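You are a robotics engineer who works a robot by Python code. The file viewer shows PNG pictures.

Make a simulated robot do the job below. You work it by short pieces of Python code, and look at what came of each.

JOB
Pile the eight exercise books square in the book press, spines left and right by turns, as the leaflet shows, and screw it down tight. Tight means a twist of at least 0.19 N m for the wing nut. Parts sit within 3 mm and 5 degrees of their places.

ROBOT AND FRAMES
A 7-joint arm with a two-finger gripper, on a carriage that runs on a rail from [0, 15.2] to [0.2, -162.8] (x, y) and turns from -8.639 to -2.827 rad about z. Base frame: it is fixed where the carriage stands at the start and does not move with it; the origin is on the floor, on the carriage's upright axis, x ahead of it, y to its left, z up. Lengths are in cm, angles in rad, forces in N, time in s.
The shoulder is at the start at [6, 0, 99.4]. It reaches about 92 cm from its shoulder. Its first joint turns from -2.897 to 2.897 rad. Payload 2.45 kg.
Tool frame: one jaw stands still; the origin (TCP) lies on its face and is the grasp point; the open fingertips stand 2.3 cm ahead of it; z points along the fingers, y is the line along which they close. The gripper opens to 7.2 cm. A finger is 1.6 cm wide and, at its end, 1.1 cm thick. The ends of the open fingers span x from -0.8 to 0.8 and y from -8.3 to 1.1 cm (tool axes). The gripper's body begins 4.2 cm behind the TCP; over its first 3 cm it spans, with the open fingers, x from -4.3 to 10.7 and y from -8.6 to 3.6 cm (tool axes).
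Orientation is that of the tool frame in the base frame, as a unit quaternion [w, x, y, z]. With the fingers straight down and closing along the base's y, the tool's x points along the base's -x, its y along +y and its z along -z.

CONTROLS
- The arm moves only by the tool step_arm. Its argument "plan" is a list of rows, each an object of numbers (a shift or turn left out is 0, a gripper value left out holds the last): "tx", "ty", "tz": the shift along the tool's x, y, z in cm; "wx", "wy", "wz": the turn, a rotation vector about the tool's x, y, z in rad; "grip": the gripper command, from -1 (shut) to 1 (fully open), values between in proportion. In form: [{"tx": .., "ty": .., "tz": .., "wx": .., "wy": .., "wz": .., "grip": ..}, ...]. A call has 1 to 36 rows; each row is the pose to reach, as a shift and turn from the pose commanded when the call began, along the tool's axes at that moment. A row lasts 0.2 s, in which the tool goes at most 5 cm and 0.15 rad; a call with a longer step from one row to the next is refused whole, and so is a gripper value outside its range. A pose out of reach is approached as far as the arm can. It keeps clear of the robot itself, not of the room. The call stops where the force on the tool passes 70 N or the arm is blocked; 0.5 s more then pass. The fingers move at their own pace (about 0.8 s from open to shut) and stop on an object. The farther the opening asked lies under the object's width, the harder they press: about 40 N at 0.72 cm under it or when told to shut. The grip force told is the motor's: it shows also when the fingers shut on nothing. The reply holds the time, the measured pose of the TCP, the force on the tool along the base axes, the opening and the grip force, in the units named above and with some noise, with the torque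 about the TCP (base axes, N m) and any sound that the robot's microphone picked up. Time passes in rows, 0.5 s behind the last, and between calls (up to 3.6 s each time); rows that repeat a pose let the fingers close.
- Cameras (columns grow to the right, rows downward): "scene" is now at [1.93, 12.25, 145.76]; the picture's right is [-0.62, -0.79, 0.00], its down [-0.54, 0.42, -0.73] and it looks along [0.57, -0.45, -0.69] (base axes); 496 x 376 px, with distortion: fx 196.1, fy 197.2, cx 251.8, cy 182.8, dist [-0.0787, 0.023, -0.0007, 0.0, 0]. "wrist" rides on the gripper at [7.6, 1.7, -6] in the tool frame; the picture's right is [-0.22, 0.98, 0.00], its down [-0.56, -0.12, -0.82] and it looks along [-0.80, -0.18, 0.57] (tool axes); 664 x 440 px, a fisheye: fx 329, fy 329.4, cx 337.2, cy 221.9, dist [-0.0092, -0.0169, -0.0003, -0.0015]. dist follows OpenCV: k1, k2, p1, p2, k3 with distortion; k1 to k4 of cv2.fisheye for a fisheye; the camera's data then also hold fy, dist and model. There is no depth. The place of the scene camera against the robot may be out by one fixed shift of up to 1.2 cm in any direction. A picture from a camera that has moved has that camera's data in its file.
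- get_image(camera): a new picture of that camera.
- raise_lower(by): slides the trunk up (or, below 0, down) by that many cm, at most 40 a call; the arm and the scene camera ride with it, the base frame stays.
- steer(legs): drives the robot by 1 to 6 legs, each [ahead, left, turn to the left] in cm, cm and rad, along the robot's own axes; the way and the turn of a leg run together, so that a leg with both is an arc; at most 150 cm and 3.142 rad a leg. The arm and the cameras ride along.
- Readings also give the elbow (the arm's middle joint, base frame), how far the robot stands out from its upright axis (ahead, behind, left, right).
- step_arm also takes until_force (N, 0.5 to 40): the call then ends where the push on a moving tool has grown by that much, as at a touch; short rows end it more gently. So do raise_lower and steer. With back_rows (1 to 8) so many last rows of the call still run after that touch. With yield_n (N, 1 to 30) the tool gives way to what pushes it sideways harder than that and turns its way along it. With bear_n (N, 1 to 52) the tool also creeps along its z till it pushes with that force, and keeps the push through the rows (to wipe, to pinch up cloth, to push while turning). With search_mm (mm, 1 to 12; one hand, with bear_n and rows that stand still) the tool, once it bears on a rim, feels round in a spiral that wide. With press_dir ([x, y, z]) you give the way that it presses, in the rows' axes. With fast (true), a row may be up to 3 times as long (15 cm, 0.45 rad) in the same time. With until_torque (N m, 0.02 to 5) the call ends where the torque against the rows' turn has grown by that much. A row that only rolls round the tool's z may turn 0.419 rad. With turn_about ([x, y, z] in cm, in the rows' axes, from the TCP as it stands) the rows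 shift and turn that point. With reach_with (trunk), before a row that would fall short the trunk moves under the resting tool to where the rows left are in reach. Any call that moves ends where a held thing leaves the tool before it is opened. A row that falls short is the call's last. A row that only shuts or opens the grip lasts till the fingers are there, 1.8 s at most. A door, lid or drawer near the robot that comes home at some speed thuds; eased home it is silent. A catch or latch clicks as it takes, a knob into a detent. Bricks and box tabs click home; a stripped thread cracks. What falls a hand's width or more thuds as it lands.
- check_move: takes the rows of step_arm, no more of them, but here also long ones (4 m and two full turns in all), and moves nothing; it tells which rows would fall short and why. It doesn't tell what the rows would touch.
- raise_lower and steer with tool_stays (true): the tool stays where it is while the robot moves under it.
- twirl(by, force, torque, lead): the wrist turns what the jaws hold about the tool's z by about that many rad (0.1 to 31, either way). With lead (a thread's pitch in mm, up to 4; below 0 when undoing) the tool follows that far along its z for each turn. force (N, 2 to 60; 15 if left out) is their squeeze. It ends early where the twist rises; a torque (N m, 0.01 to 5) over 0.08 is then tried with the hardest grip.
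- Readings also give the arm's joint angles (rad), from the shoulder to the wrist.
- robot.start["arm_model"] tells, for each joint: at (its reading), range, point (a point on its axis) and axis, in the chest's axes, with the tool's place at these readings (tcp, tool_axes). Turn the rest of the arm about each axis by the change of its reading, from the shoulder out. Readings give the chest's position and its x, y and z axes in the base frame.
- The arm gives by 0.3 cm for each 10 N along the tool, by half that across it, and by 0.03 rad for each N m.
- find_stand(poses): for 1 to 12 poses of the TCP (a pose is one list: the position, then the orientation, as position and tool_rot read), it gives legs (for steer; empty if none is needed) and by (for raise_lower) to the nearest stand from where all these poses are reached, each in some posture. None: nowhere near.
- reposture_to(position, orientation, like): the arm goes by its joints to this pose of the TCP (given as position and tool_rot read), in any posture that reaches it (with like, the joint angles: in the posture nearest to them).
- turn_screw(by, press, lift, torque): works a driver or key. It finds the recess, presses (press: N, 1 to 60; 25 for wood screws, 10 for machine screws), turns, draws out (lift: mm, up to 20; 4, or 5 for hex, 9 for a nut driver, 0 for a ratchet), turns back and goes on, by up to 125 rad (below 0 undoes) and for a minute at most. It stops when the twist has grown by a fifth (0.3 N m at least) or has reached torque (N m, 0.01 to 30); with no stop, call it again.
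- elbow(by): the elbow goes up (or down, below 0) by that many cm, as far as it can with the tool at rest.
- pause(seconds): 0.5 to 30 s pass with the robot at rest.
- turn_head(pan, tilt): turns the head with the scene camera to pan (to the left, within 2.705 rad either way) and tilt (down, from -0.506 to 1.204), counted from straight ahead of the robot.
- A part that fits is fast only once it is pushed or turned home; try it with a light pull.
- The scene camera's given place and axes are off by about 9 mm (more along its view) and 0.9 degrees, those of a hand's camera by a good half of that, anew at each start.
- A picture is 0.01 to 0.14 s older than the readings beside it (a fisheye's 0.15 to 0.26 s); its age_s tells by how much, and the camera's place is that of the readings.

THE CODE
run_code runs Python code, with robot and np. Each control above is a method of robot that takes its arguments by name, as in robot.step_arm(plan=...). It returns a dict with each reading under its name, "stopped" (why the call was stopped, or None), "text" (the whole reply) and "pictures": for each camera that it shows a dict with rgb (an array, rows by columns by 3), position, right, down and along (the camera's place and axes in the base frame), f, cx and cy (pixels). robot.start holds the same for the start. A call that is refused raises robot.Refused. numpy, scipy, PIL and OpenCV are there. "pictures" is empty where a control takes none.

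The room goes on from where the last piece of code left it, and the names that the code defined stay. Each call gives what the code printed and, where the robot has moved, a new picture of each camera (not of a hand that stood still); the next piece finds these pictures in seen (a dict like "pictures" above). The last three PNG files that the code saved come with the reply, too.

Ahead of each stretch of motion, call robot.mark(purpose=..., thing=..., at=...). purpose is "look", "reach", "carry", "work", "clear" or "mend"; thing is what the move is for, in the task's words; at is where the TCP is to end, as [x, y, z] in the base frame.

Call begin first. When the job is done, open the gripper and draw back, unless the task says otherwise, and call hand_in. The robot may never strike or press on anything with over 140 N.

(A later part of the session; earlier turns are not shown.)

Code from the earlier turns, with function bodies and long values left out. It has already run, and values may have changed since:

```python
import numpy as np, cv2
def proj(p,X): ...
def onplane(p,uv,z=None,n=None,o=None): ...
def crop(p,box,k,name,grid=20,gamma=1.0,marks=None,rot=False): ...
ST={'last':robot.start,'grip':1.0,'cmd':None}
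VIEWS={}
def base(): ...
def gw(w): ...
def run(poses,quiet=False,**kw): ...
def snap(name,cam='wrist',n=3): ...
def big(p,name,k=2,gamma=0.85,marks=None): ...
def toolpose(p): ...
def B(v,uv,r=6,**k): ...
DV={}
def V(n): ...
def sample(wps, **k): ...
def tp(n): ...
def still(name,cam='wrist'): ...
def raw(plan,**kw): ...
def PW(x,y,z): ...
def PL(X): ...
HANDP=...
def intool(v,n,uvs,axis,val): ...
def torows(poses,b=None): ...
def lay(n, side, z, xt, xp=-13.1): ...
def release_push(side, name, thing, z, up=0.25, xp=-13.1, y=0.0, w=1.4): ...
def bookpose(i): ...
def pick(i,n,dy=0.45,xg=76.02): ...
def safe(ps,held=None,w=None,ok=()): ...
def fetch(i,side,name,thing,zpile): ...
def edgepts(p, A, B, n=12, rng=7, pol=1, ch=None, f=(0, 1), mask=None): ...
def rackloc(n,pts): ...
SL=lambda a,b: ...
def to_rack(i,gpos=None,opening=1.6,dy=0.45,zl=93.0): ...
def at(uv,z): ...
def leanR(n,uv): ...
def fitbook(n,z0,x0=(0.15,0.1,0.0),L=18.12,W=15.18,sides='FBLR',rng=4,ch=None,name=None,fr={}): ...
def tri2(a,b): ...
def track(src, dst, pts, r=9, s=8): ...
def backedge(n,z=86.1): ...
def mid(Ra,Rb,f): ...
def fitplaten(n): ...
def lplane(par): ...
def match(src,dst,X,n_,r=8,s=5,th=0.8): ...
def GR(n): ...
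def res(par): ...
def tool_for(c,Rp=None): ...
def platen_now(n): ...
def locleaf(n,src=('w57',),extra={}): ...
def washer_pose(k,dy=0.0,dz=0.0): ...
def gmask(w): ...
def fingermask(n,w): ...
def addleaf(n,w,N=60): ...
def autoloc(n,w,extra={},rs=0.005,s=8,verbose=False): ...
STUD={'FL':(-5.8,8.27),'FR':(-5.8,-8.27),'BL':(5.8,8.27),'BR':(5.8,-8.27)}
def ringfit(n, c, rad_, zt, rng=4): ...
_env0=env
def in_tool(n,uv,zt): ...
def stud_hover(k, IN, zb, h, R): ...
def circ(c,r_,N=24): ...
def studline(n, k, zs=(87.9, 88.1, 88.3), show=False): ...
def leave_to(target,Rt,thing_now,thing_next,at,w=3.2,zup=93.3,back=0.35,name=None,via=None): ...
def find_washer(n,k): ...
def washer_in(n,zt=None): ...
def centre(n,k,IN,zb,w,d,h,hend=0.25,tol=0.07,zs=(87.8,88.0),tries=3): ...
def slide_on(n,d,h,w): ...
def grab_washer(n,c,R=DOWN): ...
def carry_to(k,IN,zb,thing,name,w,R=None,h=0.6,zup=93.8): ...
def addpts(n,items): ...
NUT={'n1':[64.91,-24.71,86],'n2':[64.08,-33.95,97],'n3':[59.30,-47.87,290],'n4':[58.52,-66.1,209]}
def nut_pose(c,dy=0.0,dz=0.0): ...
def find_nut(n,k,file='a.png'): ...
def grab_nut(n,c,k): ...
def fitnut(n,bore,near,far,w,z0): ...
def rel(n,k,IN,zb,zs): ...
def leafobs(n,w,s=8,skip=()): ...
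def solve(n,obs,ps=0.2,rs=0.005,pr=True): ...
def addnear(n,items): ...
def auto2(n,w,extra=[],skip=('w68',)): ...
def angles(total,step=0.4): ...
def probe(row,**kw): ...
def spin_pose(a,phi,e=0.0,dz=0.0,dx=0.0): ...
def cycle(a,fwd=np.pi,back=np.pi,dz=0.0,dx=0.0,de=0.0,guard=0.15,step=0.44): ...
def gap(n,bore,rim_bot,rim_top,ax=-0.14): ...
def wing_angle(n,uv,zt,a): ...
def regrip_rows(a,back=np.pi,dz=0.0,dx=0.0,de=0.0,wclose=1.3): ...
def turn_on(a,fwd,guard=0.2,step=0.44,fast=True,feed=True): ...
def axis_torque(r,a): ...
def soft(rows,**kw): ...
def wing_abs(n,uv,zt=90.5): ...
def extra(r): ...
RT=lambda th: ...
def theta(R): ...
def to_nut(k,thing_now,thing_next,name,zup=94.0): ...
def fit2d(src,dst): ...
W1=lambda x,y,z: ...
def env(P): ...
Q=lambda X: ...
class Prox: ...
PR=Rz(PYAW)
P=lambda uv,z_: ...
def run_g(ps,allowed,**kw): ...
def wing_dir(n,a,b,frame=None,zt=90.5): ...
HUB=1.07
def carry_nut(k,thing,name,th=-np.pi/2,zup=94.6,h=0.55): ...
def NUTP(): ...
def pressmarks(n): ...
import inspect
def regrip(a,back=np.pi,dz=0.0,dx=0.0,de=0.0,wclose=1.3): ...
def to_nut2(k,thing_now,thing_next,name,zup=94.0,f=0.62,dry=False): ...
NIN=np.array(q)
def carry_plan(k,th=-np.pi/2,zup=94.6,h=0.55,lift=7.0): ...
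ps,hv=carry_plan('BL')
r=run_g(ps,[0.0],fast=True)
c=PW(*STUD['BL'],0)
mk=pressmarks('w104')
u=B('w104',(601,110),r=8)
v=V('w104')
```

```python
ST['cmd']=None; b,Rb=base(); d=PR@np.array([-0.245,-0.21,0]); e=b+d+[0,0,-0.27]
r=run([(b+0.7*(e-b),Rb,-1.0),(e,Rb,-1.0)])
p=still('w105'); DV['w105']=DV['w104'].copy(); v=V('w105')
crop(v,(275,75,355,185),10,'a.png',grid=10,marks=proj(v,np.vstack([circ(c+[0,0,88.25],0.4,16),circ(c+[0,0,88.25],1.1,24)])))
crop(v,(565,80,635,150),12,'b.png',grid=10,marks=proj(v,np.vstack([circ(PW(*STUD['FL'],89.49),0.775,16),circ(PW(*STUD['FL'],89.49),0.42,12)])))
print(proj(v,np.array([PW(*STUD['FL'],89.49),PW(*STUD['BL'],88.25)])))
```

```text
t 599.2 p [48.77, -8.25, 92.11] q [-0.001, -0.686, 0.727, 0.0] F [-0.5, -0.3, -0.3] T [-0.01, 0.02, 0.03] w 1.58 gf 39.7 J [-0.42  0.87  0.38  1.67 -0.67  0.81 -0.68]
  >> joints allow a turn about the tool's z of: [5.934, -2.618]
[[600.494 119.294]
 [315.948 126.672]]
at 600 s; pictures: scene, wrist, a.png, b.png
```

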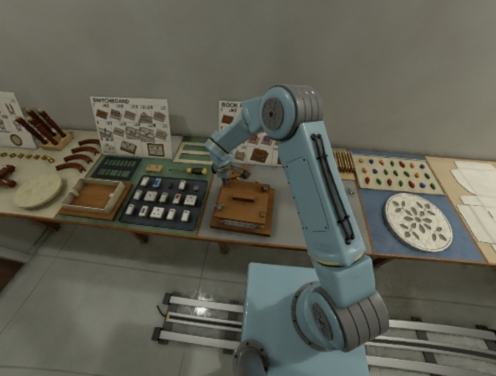

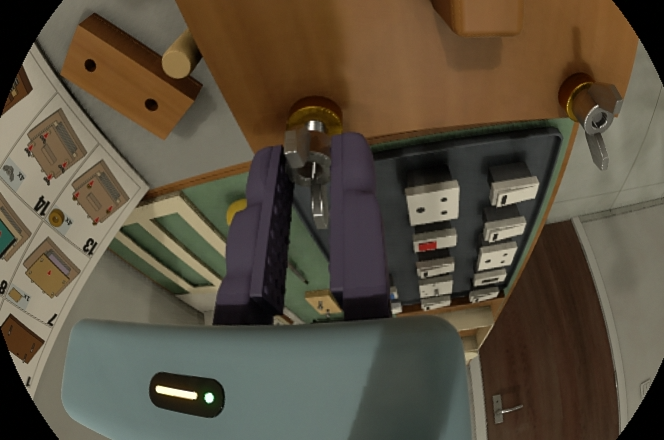

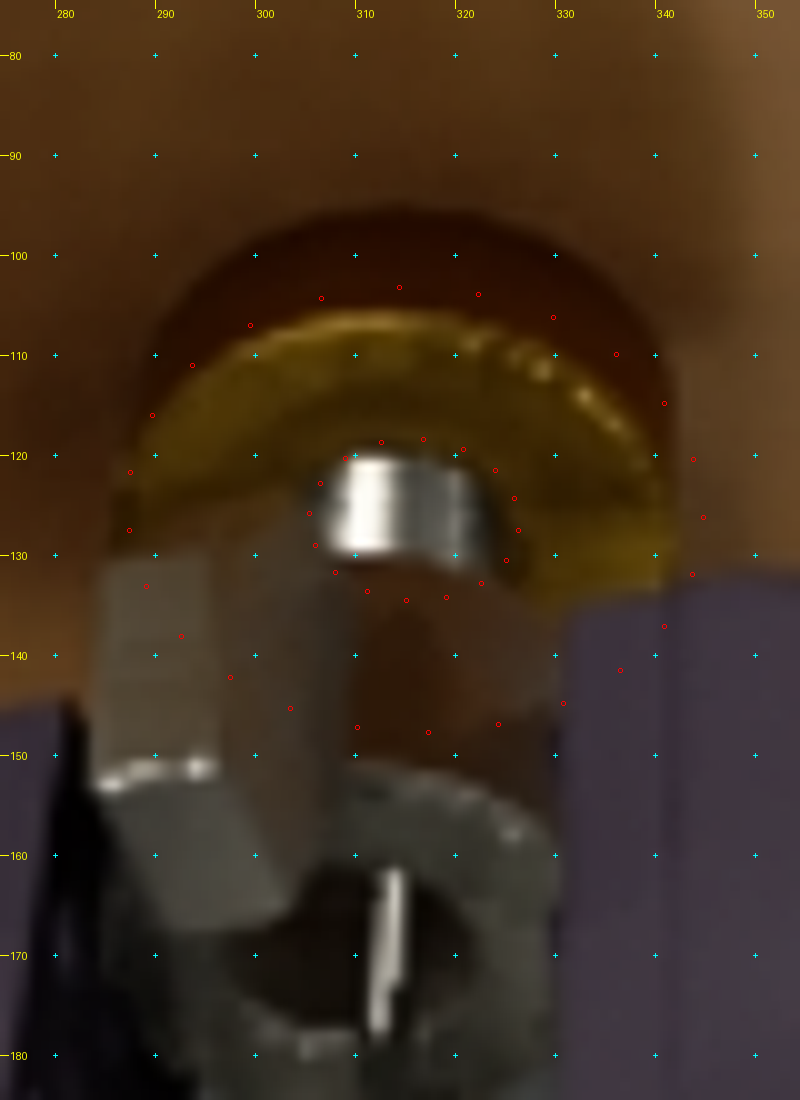

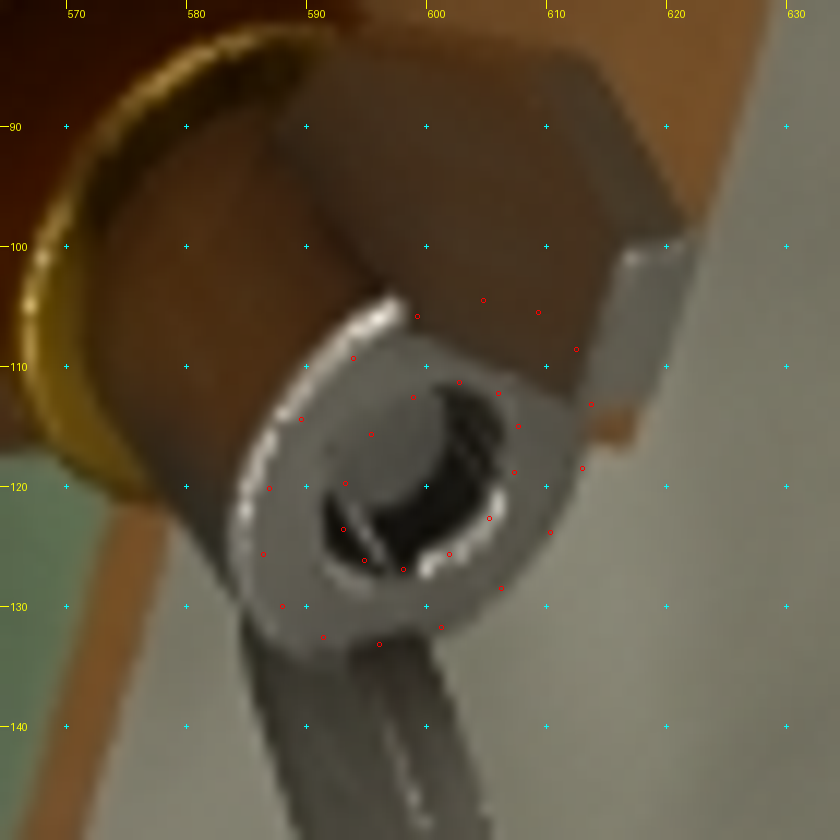

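```python
solve('w105',[(PW(*STUD['FL'],89.49),(599.0,119.9),0.95),(PW(*STUD['BL'],88.25),(313.4,128.1),0.6)])
t,R=tp('w105'); Wc=t+R@[NIN[0],NIN[1],NIN[2]+HUB]; print(PL(Wc).round(3),PL(ST['last']['position']))
for n in ('w93','w94','w104','w105'): print(n,PL(toolpose(VIEWS[n])[0]).round(2),PL(tp(n)[0]).round(2))
```

```text
w105 tool press [ 5.069  8.342 92.034] shift [-0.09  0.09 -0.02] [ 0.4  1.2 -0.6] far n 0 rms 0.00 near [[-0.1, 0.2], [0.0, -0.1]]
[ 5.805  8.171 89.525] [ 5.012  8.222 92.11 ]
w93 [-6.56  8.57 92.33] [-6.59  8.66 92.37]
w94 [-6.36  8.31 92.04] [-6.53  8.4  92.1 ]
w104 [ 5.29  8.53 92.31] [ 5.28  8.63 92.32]
w105 [ 5.17  8.26 92.05] [ 5.07  8.34 92.03]
at 600 s; pictures: none, as the robot has not moved
```

```python
z0=ST['last']['position'][2]
r=raw([{'tx':-0.08,'tz':0.05},{'tx':-0.08,'tz':0.2}]+[{'tx':-0.08,'tz':0.2}]*5,bear_n=3.5)
p=still('w106'); print(z0,ST['last']['position'],ST['last'].get('mean force'))
crop(V('w106'),(270,90,360,240),7,'a.png',grid=10)
```

```text
t 601.3 p [48.82, -8.19, 91.55] q [-0.001, -0.686, 0.727, -0.001] F [0.2, -1.0, 2.9] T [-0.01, 0.01, -0.01] w 1.58 gf 39.6 J [-0.43  0.88  0.38  1.67 -0.67  0.8  -0.67]
  >> mean force: [0.2, -0.19, 2.34]
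  >> joints allow a turn about the tool's z of: [5.934, -2.618]
92.11 [48.81, -8.19, 91.55] [0.31, -0.14, 2.9]
at 602 s; pictures: scene, wrist, a.png
```

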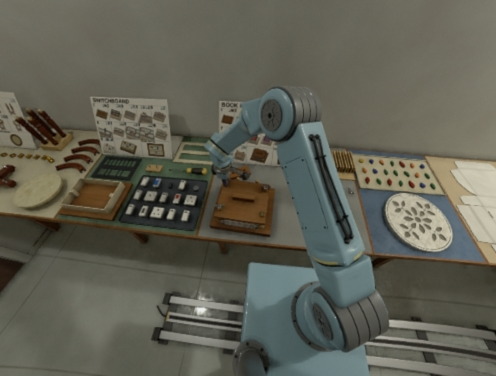

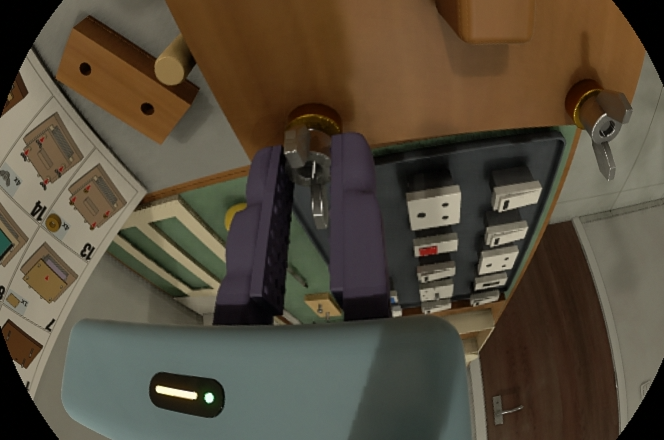

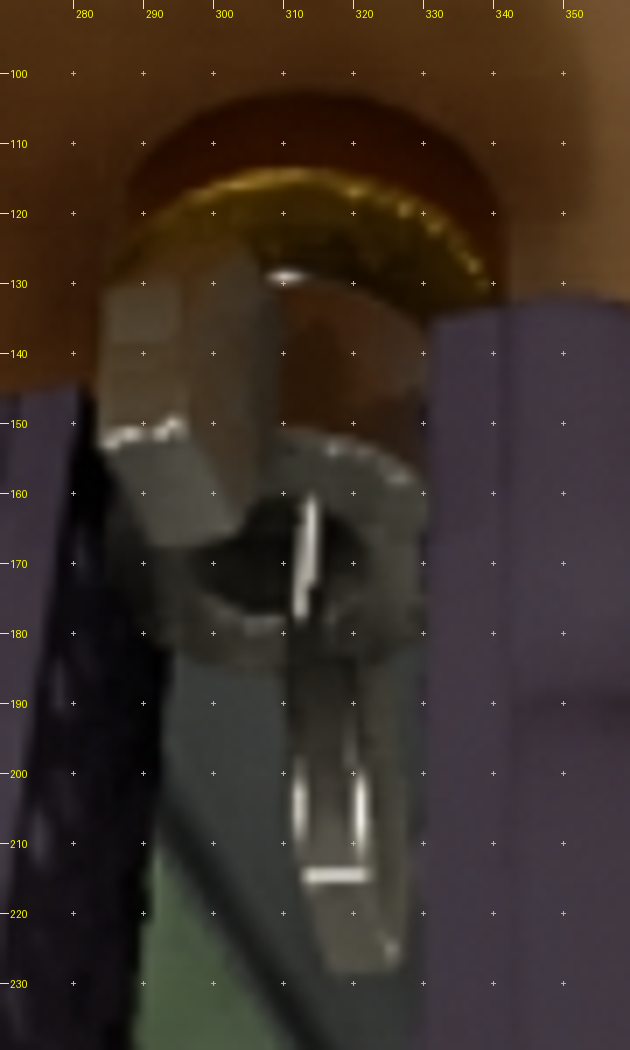

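```python
AX=np.array([0.14,-0.735,0.0])
robot.mark(purpose='work',thing='third wing nut',at=PW(5.8,8.27,91.0).tolist())
r=raw([{'wz':float(a)} for a in angles(np.pi,0.25)],bear_n=3,turn_about=[float(AX[0]),float(AX[1]),0],until_torque=0.18)
assert not r['stopped'] and not extra(r), extra(r)
r=cycle(AX,fwd=0.7*np.pi,dz=-0.08)
assert not r['stopped'] and not extra(r), extra(r)
r=cycle(AX)
p=snap('w107'); print(theta(toolpose(p)[1]))
crop(V('w107'),(260,90,370,240),7,'a.png',grid=10)
```

```text
t 605.0 p [50.25, -8.54, 91.49] q [0.001, 0.728, 0.686, 0.001] F [3.5, 0.1, 4.2] T [-0.02, -0.19, 0.05] w 1.58 gf 39.8 J [-0.92  0.9  -0.41  1.63  0.28  0.83  1.68]
  >> joints allow a turn about the tool's z of: [2.793, -5.76]
t 610.3 p [ 6.32  8.7  91.39] F [2.8, 2.8, -0.2] T [-0.01, -0.04, 0.07] w 1.59 gf 15.6 J [-0.78, 0.87, -0.18, 1.62, 0.02, 0.77, 0.98]  
t 616.4 p [ 6.3   8.79 91.43] F [-0.7, 4.4, -0.1] T [-0.01, 0.01, 0.02] w 1.52 gf 11.5 J [-0.78, 0.87, -0.18, 1.62, 0.04, 0.77, 0.98]  
0.6391560714184701
at 616 s; pictures: scene, wrist, a.png
```

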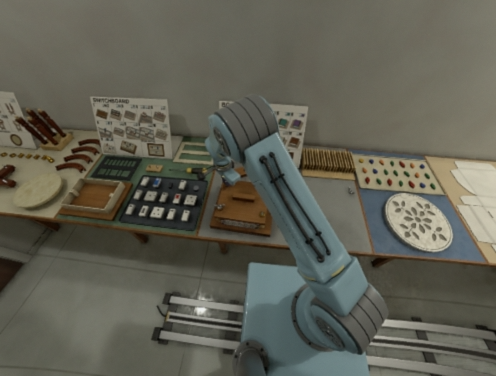

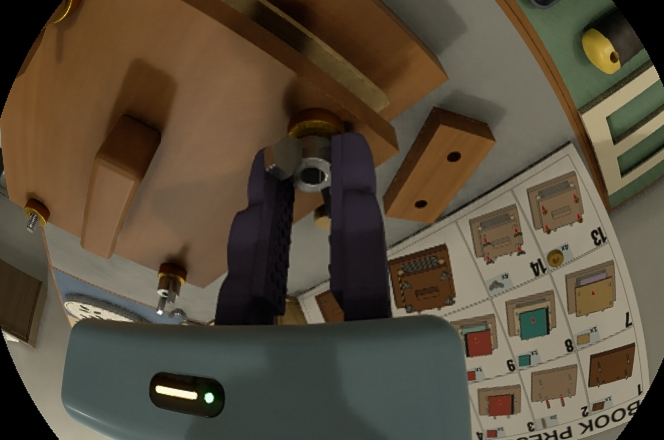

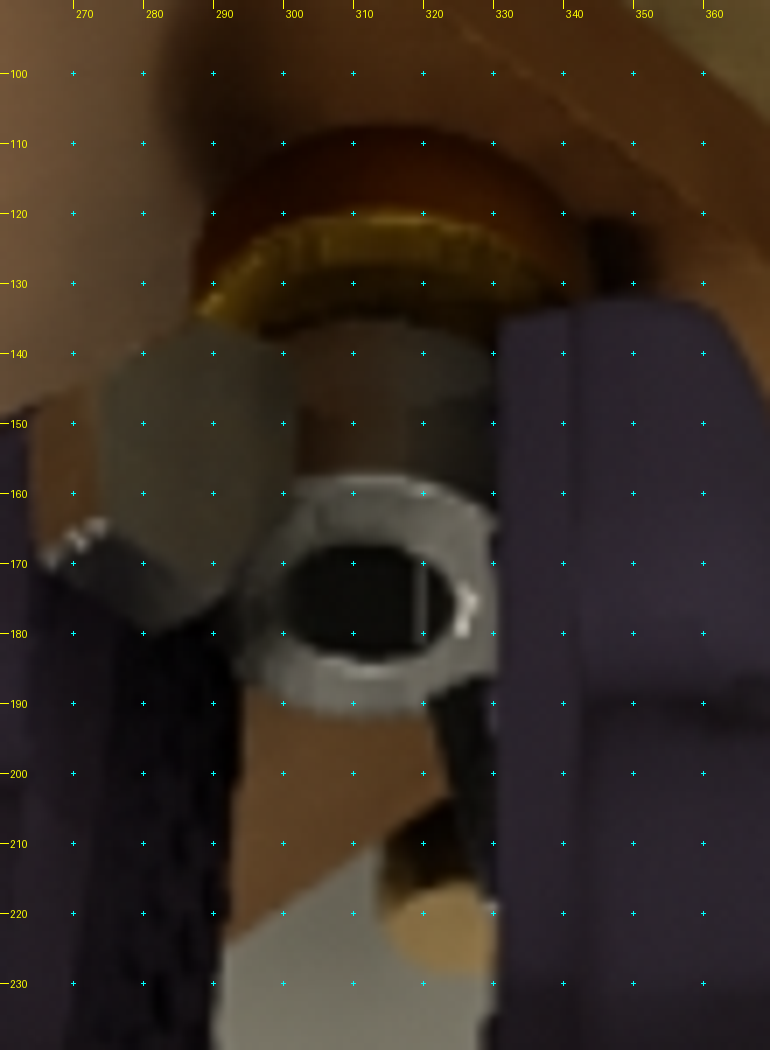

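```python
AX=np.array([-0.03,-0.735,0.0])
for i in range(4):
    r=cycle(AX)
    if r['stopped'] or extra(r): print(extra(r)); break
p=snap('w108'); print(theta(toolpose(p)[1]))
crop(V('w108'),(260,90,370,240),7,'a.png',grid=10)
```

```text
t 621.6 p [ 6.27  8.83 91.38] F [-1.9, 3.3, -0.1] T [0.1, 0.11, -0.03] w 1.52 gf 11.7 J [-0.77, 0.87, -0.17, 1.62, 0.02, 0.78, 0.99]  
t 626.9 p [ 6.09  8.8  91.27] F [-1.7, 2.9, -0.7] T [0.14, 0.02, 0.0] w 1.52 gf 11.3 J [-0.78, 0.87, -0.18, 1.62, 0.02, 0.78, 0.98]  
t 632.2 p [ 6.06  8.8  91.26] F [-1.7, 5.4, 1.7] T [-0.01, 0.1, 0.03] w 1.52 gf 11.1 J [-0.77, 0.87, -0.16, 1.62, 0.01, 0.77, 1.0]  
t 638.2 p [ 6.19  8.8  91.1 ] F [-3.2, 4.8, -0.4] T [0.08, 0.02, 0.0] w 1.52 gf 11.4 J [-0.78, 0.87, -0.18, 1.62, 0.02, 0.77, 0.98]  
0.6357107777378566
at 638 s; pictures: scene, wrist, a.png
```

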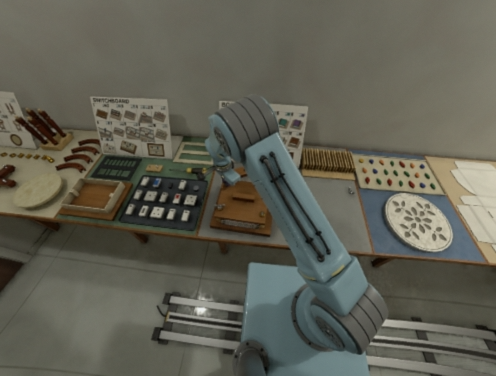

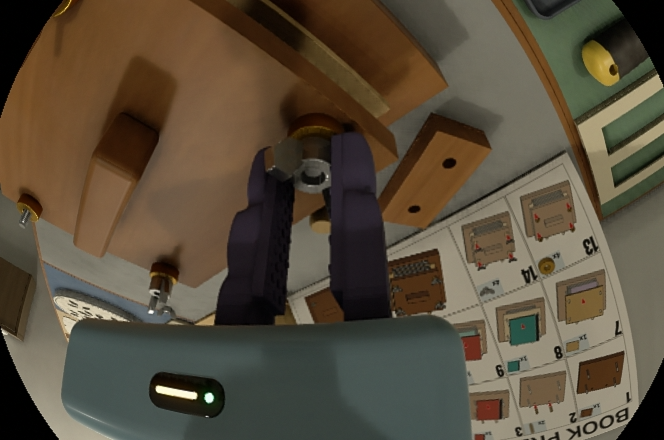

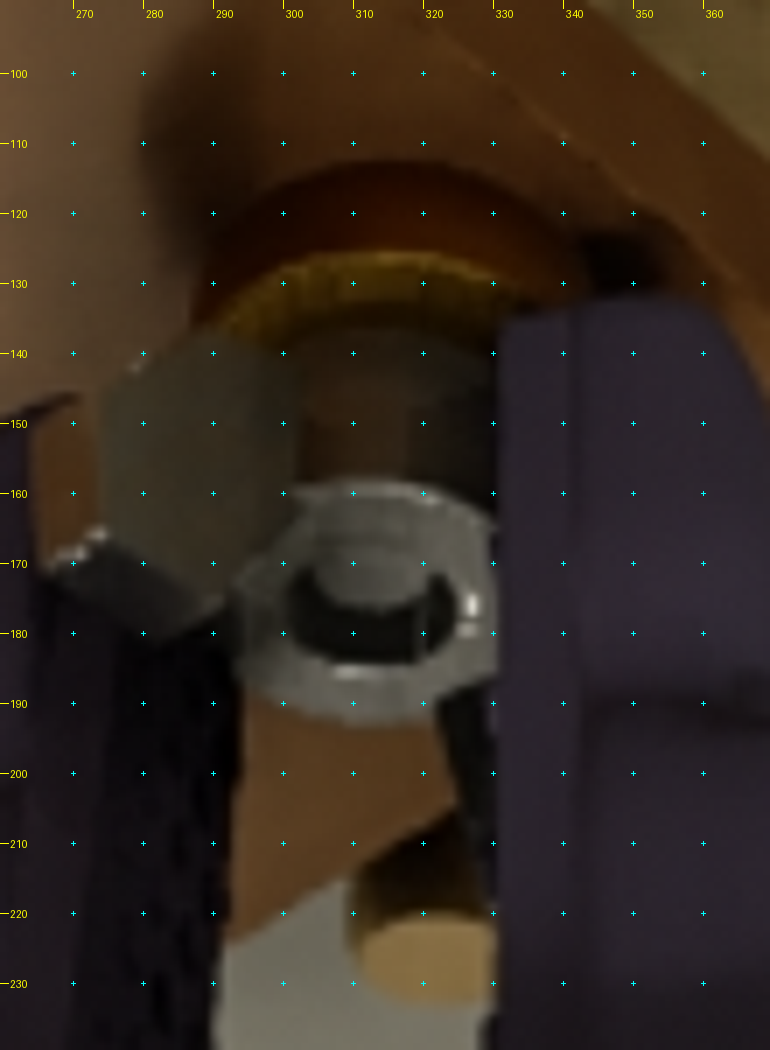

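```python
AX=np.array([-0.09,-0.735,0.0])
r=regrip(AX,dz=0.0)
r=turn_on(AX,np.pi+0.6,guard=0.13,step=0.25,fast=False); print(extra(r))
if not r['stopped']:
    r=turn_on(AX,1.3,guard=0.13,step=0.18,fast=False); print(extra(r))
p=still('w109'); print(theta(toolpose(p)[1]),axis_torque(ST['last'],AX))
crop(V('w109'),(250,90,370,240),7,'a.png',grid=10)
```

```text
regrip t 642.4 p [ 5.53  7.36 91.07] F [0.9, 0.3, -0.8] T [-0.03, 0.02, 0.0] w 1.52 gf 11.8  {}
t 646.0 p [ 6.52  8.53 91.04] F [0.4, 5.5, 0.0] T [0.03, 0.05, 0.01] w 1.52 gf 11.5 J [-0.88, 0.9, -0.34, 1.62, 0.22, 0.8, 1.4]  
{}
t 647.5 p [ 6.71  7.89 91.04] F [-0.9, 0.6, 0.7] T [0.02, 0.03, 0.01] w 1.61 gf 14.1 J [-0.97, 0.93, -0.5, 1.63, 0.38, 0.86, 1.88] stopped in row 5: the torque grew by the amount asked; the commanded pose is now the measured one 
{'stopped in row 5': 'the torque grew by the amount asked; the commanded pose is now the measured one'}
1.875227407151937 0.0020674075337631884
at 648 s; pictures: scene, wrist, a.png
```

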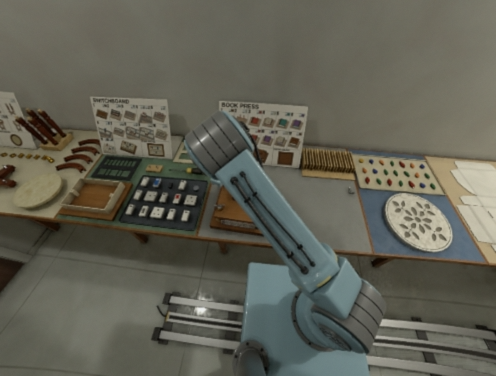

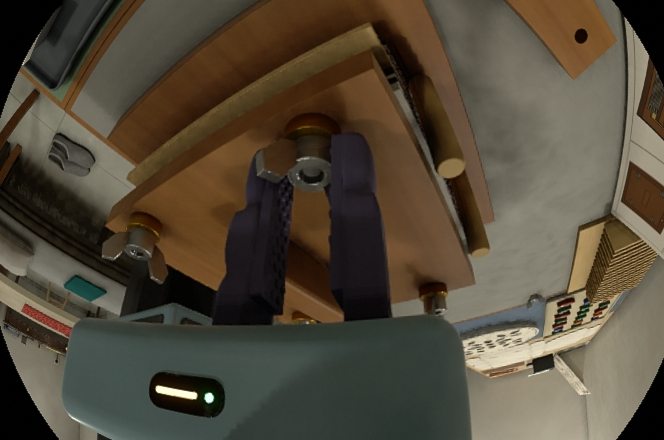

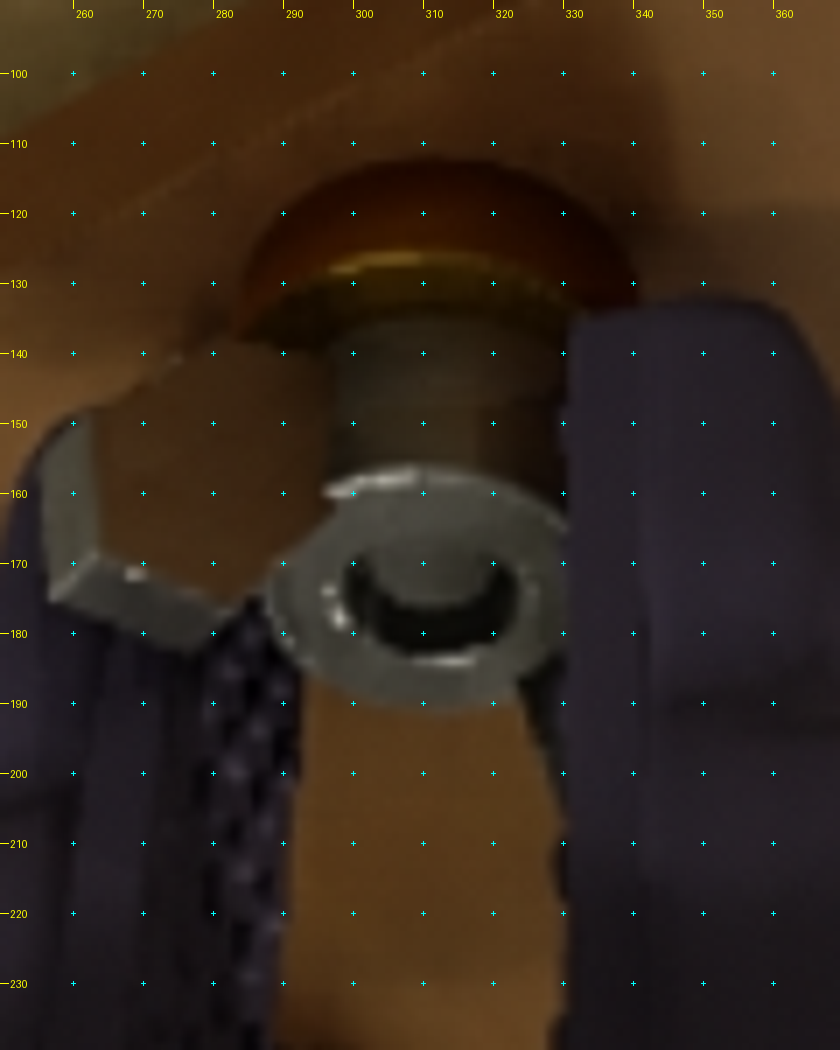

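```python
r=soft([{'grip':-1.0}]*3)
for i in range(5):
    if axis_torque(r,AX)>0.24: break
    st=0.06 if axis_torque(r,AX)<0.15 else 0.03
    r=soft([spin_pose(AX,st/2),spin_pose(AX,st)])
T=[]
for i in range(2):
    r=robot.pause(seconds=0.5); ST['last']=r; T.append(axis_torque(r,AX))
print(np.round(T,3),extra(r))
p=snap('w110')
```

```text
t 649.0 p [ 6.68  7.9  91.04] th 1.876 F [-2.0, 0.7, 0.5] T [-0.01, 0.0, -0.03] axis -0.026 w 1.53 gf 39.4  []
t 649.7 p [ 6.67  7.86 91.04] th 1.916 F [-4.1, 0.7, 1.0] T [0.0, -0.01, 0.22] axis 0.217 w 1.53 gf 40.1  []
t 650.3 p [ 6.66  7.84 91.04] th 1.949 F [-0.3, 1.9, -0.2] T [0.05, 0.01, 0.21] axis 0.223 w 1.53 gf 39.7  []
t 650.9 p [ 6.6   7.92 90.97] th 1.975 F [-3.6, -1.5, -0.4] T [0.01, -0.01, 0.29] axis 0.271 w 1.53 gf 39.5  []
[0.279 0.301] {}
at 652 s; pictures: scene, wrist
```

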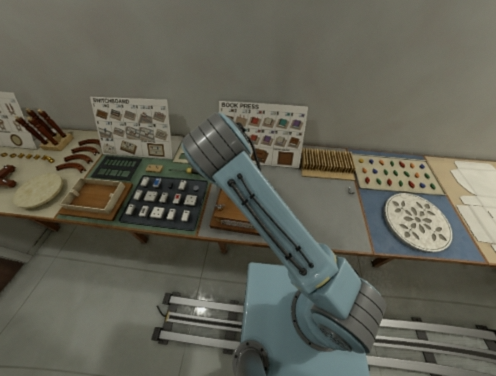

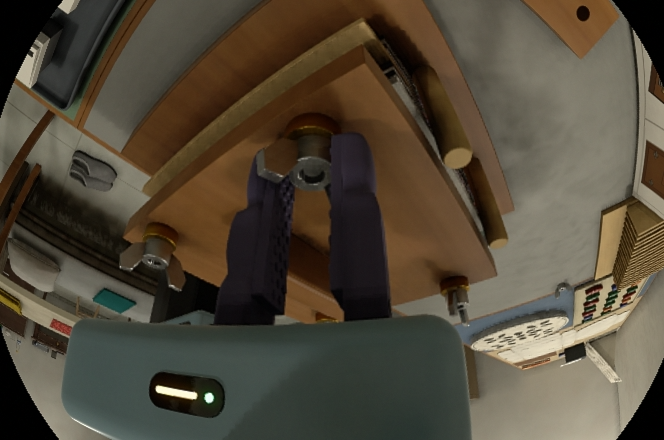

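```python
ONSTUD=['BR','FL','BL']
try: to_nut2('n4','third wing nut','fourth wing nut','w111',f=0.62,dry=True)
except AssertionError as e: print('A',e)
g,R=nut_pose(NUT['n4']); g[2]=80.55; yv=R[:,1]
ONTABLE=[]
try: safe([(g+0.6*yv+[0,0,z_],R,gw(2.9)) for z_ in (4,4,3,2,1,0)]+[(g,R,-1)],None,2.9,ok=('table',))
except AssertionError as e: print(e)
ONTABLE=['n4']
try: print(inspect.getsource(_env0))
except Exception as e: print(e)
print(HANDP.min(0),HANDP.max(0))
```

```text
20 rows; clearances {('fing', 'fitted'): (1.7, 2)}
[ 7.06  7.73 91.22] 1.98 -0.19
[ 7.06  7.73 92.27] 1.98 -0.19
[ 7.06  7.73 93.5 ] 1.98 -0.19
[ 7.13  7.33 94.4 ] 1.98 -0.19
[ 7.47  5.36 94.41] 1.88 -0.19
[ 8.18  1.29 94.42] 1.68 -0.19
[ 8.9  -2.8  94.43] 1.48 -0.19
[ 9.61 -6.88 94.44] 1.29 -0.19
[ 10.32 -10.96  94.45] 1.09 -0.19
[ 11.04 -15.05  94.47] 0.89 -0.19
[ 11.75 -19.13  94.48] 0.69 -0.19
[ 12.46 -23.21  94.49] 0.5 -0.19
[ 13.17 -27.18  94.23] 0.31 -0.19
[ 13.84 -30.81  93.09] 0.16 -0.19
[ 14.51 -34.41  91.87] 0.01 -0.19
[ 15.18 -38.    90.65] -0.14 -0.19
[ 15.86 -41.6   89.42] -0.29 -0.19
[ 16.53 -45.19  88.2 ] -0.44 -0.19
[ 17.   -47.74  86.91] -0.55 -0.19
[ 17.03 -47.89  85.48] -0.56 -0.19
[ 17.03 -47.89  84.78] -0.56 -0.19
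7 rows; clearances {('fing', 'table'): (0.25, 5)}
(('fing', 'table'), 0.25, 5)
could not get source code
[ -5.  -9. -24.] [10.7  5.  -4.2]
at 652 s; pictures: scene, wrist
```

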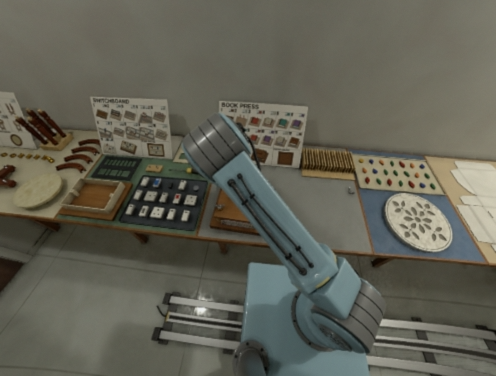

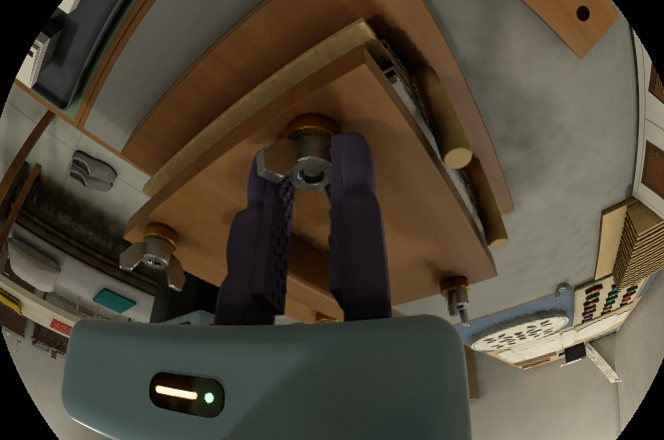

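```python
for nm,pp in (('grasp',g),('hover',g+[0,0,4.2])):
    print(nm,{k:round(float(d.min()),1) for k,d in env(pp+HANDP@R.T).items()})
P=g+HANDP@R.T; i=P[:,0].argmax(); print(P[i], P[P[:,2]<90][:,0].max())
crop(V('w110'),(540,180,664,340),7,'a.png',grid=20)
```

```text
grasp {'table': 6.8, 'base': 30.6, 'pile': 35.3, 'stud': 35.3, 'peg': 37.7, 'leaflet': 16.6, 'wall': 21.1, 'plat': 33.1, 'handle': 41.0, 'nuts': 4.7, 'fitted': 33.7}
hover {'table': 11.0, 'base': 31.8, 'pile': 35.6, 'stud': 35.4, 'peg': 38.0, 'leaflet': 16.6, 'wall': 21.1, 'plat': 33.4, 'handle': 41.0, 'nuts': 8.9, 'fitted': 33.7}
[ 66.888 -70.883  92.55 ] 66.8879298065268
at 652 s; pictures: a.png
```

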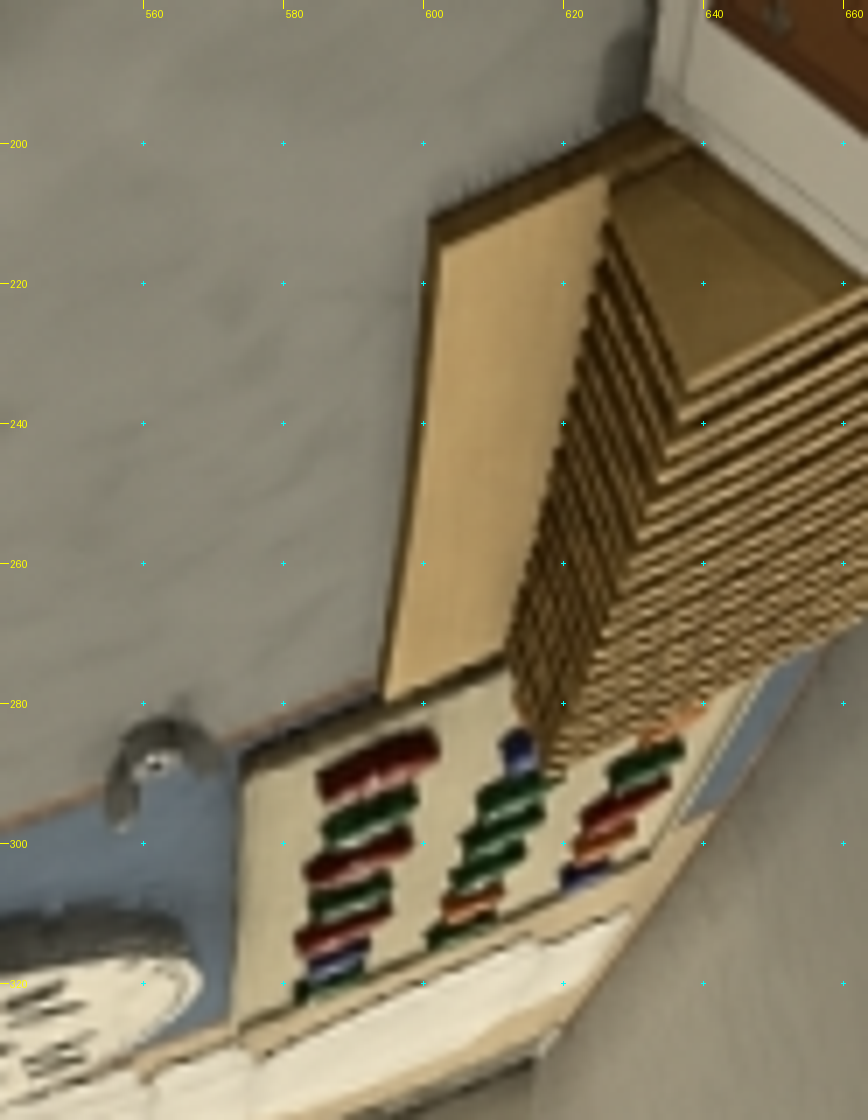

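```python
v=V('w110')
a=onplane(v,np.array([626.5,208.]),z=78.65).reshape(3); a0=onplane(v,np.array([602.5,214.5]),z=78.65).reshape(3); a1=onplane(v,np.array([612,273.]),z=78.65).reshape(3); a2=onplane(v,np.array([594.5,279.]),z=78.65).reshape(3)
tpn=onplane(v,np.array([638,236.]),n=np.array([0,1.,0]),o=a).reshape(3)
print(a,a0,a1,a2,tpn)
```

```text
[ 70.18  -44.235  78.65 ] [ 65.941 -42.828  78.65 ] [ 70.444 -71.013  78.65 ] [ 66.031 -69.779  78.65 ] [ 70.049 -44.235  82.908]
at 652 s; pictures: none, as the robot has not moved
```

```python
p=to_nut2('n4','third wing nut','fourth wing nut','w111',f=0.62)
print(ST['last']['position'],ST['last']['gripper_width'],ST['last']['ft_torque'])
c4=find_nut('w111','n4')
```

```text
20 rows; clearances {('fing', 'fitted'): (1.7, 2)}
opened 2.89 0.2 [0.3, -0.6, -0.2] [-0.01, -0.02, 0.01] {}
t 657.1 p [57.87, -64.84, 84.6] q [0.001, -0.251, 0.968, 0.002] F [0.1, 0.5, 0.2] T [0.0, 0.01, -0.03] w 2.89 gf 0.0 J [ 0.53  1.    0.19  1.59 -0.46  0.66 -0.85]
  >> joints allow a turn about the tool's z of: [5.236, -2.618]
{}
[57.85, -64.8, 84.58] 2.89 [0.02, 0.01, 0.02]
n4 seen at [ 58.33 -66.11  79.1 ] model [ 58.52 -66.1   79.1 ] (np.float64(299.88), np.float64(103.05))
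at 658 s; pictures: scene, wrist, a.png
```

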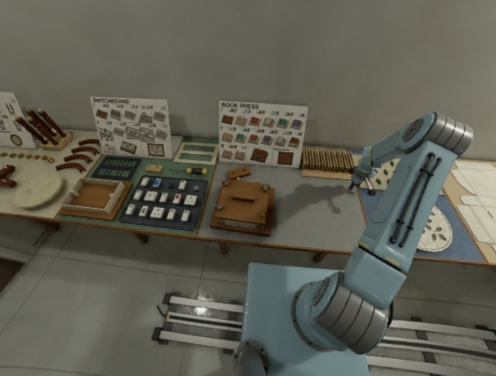

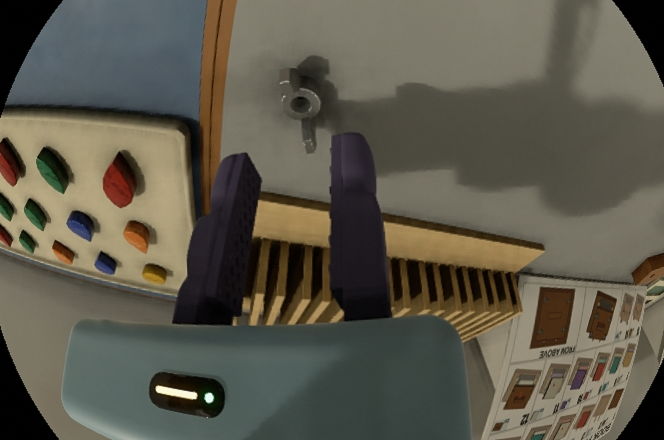

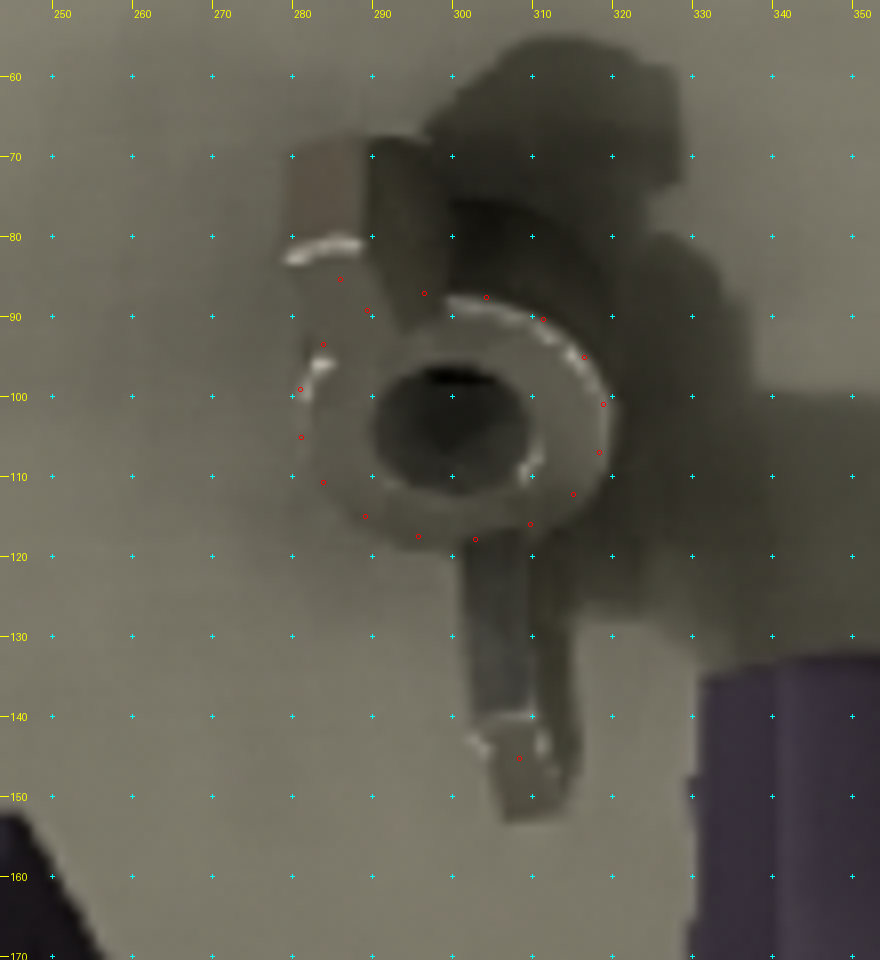

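```python
c4=onplane(V('w111'),np.array([300.0,104.0]),z=79.1).reshape(3); print(c4, tp('w111')[0])
assert abs(ST['grip']-gw(2.9))<1e-6
r=grab_nut('w111',c4,'n4'); print(extra(r))
ONTABLE=[]
crop(V('w111g'),(270,110,360,245),7,'a.png',grid=10)
```

```text
[ 58.378 -66.097  79.1  ] [ 57.946 -64.814  84.435]
t 660.2 p [57.94, -65.52, 80.57] q [0.002, -0.251, 0.968, -0.001] F [-0.1, 0.7, -0.4] T [0.05, 0.01, 0.02] w 1.56 gf 39.6 J [ 0.53  1.09  0.17  1.56 -0.46  0.61 -0.83]
  >> mean force: [-0.25, -0.12, -0.09]
  >> joints allow a turn about the tool's z of: [5.236, -2.618]
[ 58.058 -65.512  80.533] [57.93, -65.52, 80.57]
{}
at 661 s; pictures: scene, wrist, a.png
```

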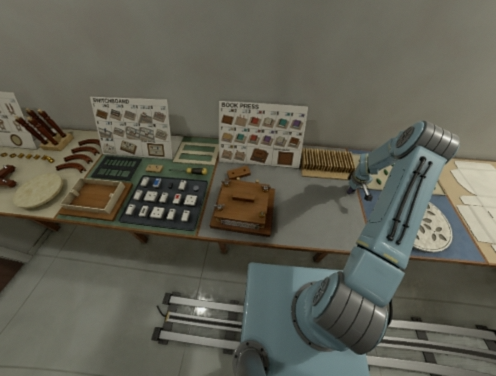

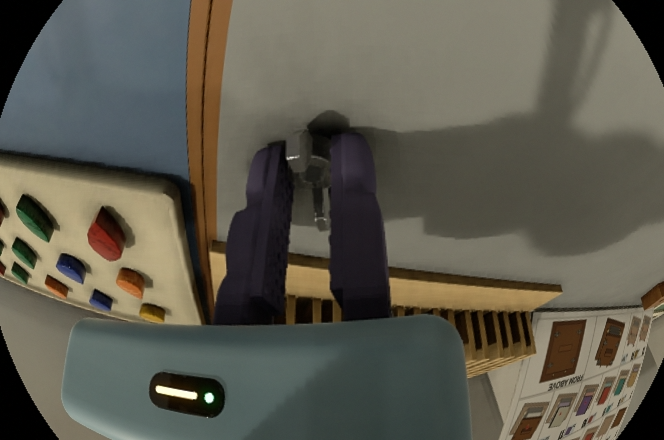

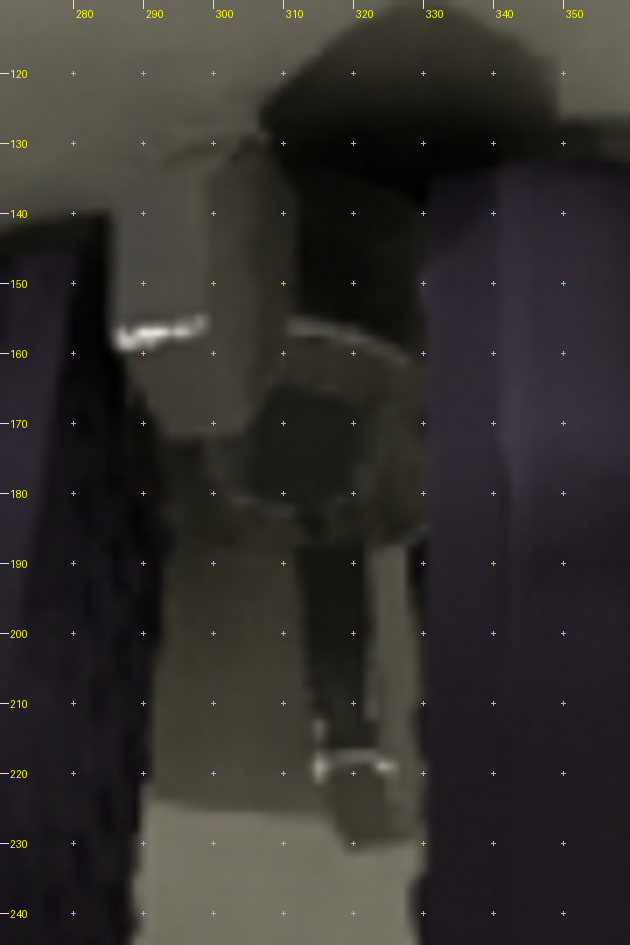

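```python
q=fitnut('w111g',(311.0,173.5),(295.7,164.2),(321.6,224.2),1.50,1.47)
NIN=np.array(q)
ps,hv=carry_plan('FR',lift=4.0)
```

```text
nut in hand [-0.071 -0.75   1.474  0.01   0.007] res [ 0.4  0.9 -0.2 -0.6 -0.2 -0.2  0.   0.   0.7]
[ 17.13 -48.5   81.35] -0.56 -1.0
[ 16.98 -48.24  83.25] -0.57 -1.0
[ 15.75 -46.15  85.05] -0.62 -1.0
[ 13.8  -42.84  85.99] -0.68 -1.0
[ 11.85 -39.54  86.94] -0.73 -1.0
[  9.9  -36.23  87.89] -0.79 -1.0
[  7.95 -32.92  88.83] -0.85 -1.0
[  6.   -29.62  89.78] -0.91 -1.0
[  4.05 -26.31  90.73] -0.97 -1.0
[  2.1  -23.01  91.68] -1.02 -1.0
[  0.15 -19.7   92.62] -1.08 -1.0
[ -1.8  -16.4   93.57] -1.14 -1.0
[ -3.64 -13.28  94.18] -1.29 -1.0
[ -5.32 -10.42  94.47] -1.51 -1.0
[-6.05 -9.19 94.04] -1.57 -1.0
[-6.39 -8.62 93.31] -1.57 -1.0
[-6.55 -8.34 92.7 ] -1.57 -1.0
[-6.55 -8.34 92.45] -1.57 -1.0
13 rows; clearances {}
every row is in reach
at 661 s; pictures: scene, wrist
```

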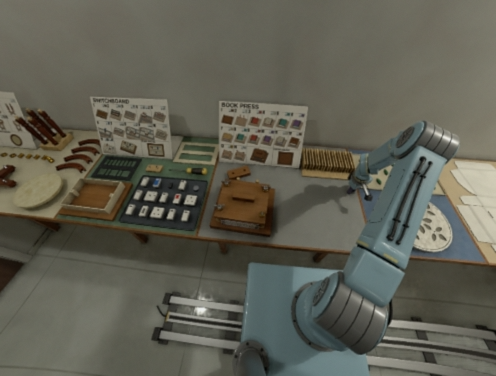

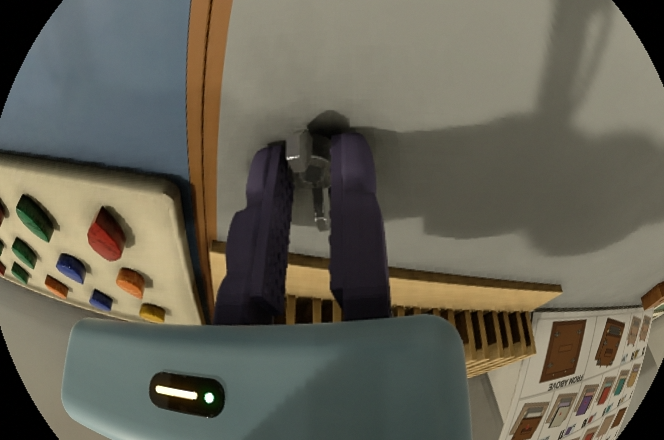

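```python
robot.mark(purpose='carry',thing='fourth wing nut',at=(hv-[0,0,1.0]).tolist())
r=run_g(ps,[0.0],fast=True); print(extra(r)); p=still('w112')
v=V('w112'); c=PW(*STUD['FR'],0)
mk=np.vstack([pressmarks('w112'),proj(v,np.array([PW(*STUD[k],89.49) for k in ('FL','BL','BR')]))]); print(mk.round(1))
big(v,'a.png',k=2,marks=mk)
crop(v,(275,75,355,185),10,'b.png',grid=10,marks=proj(v,np.vstack([circ(c+[0,0,88.25],0.4,16),circ(c+[0,0,88.25],1.1,24)])))
print(proj(v,np.array([c+[0,0,88.25]])))
```

```text
t 664.6 p [36.47, -24.12, 92.67] q [0.001, -0.687, 0.726, 0.0] F [-0.5, -0.2, 0.0] T [-0.02, 0.04, -0.02] w 1.56 gf 40.3 J [-0.35  0.58  0.23  2.36 -0.6   0.29 -0.52]
  >> joints allow a turn about the tool's z of: [6.283, -2.967]
{}
[[372.7 299.1]
 [318.2 138.5]
 [239.9 307.2]
 [106.5 189.2]
 [ 76.7  81.7]
 [219.9 253.4]
 [395.6 -35.2]
 [418.5 231.1]
 [398.3  67.3]
 [413.4 281.4]
 [ 74.1 160.5]
 [221.  296.1]
 [372.8 300.6]
 [239.7 308.6]
 [105.6 191.2]]
[[319.317 120.524]]
at 665 s; pictures: scene, wrist, a.png, b.png
```

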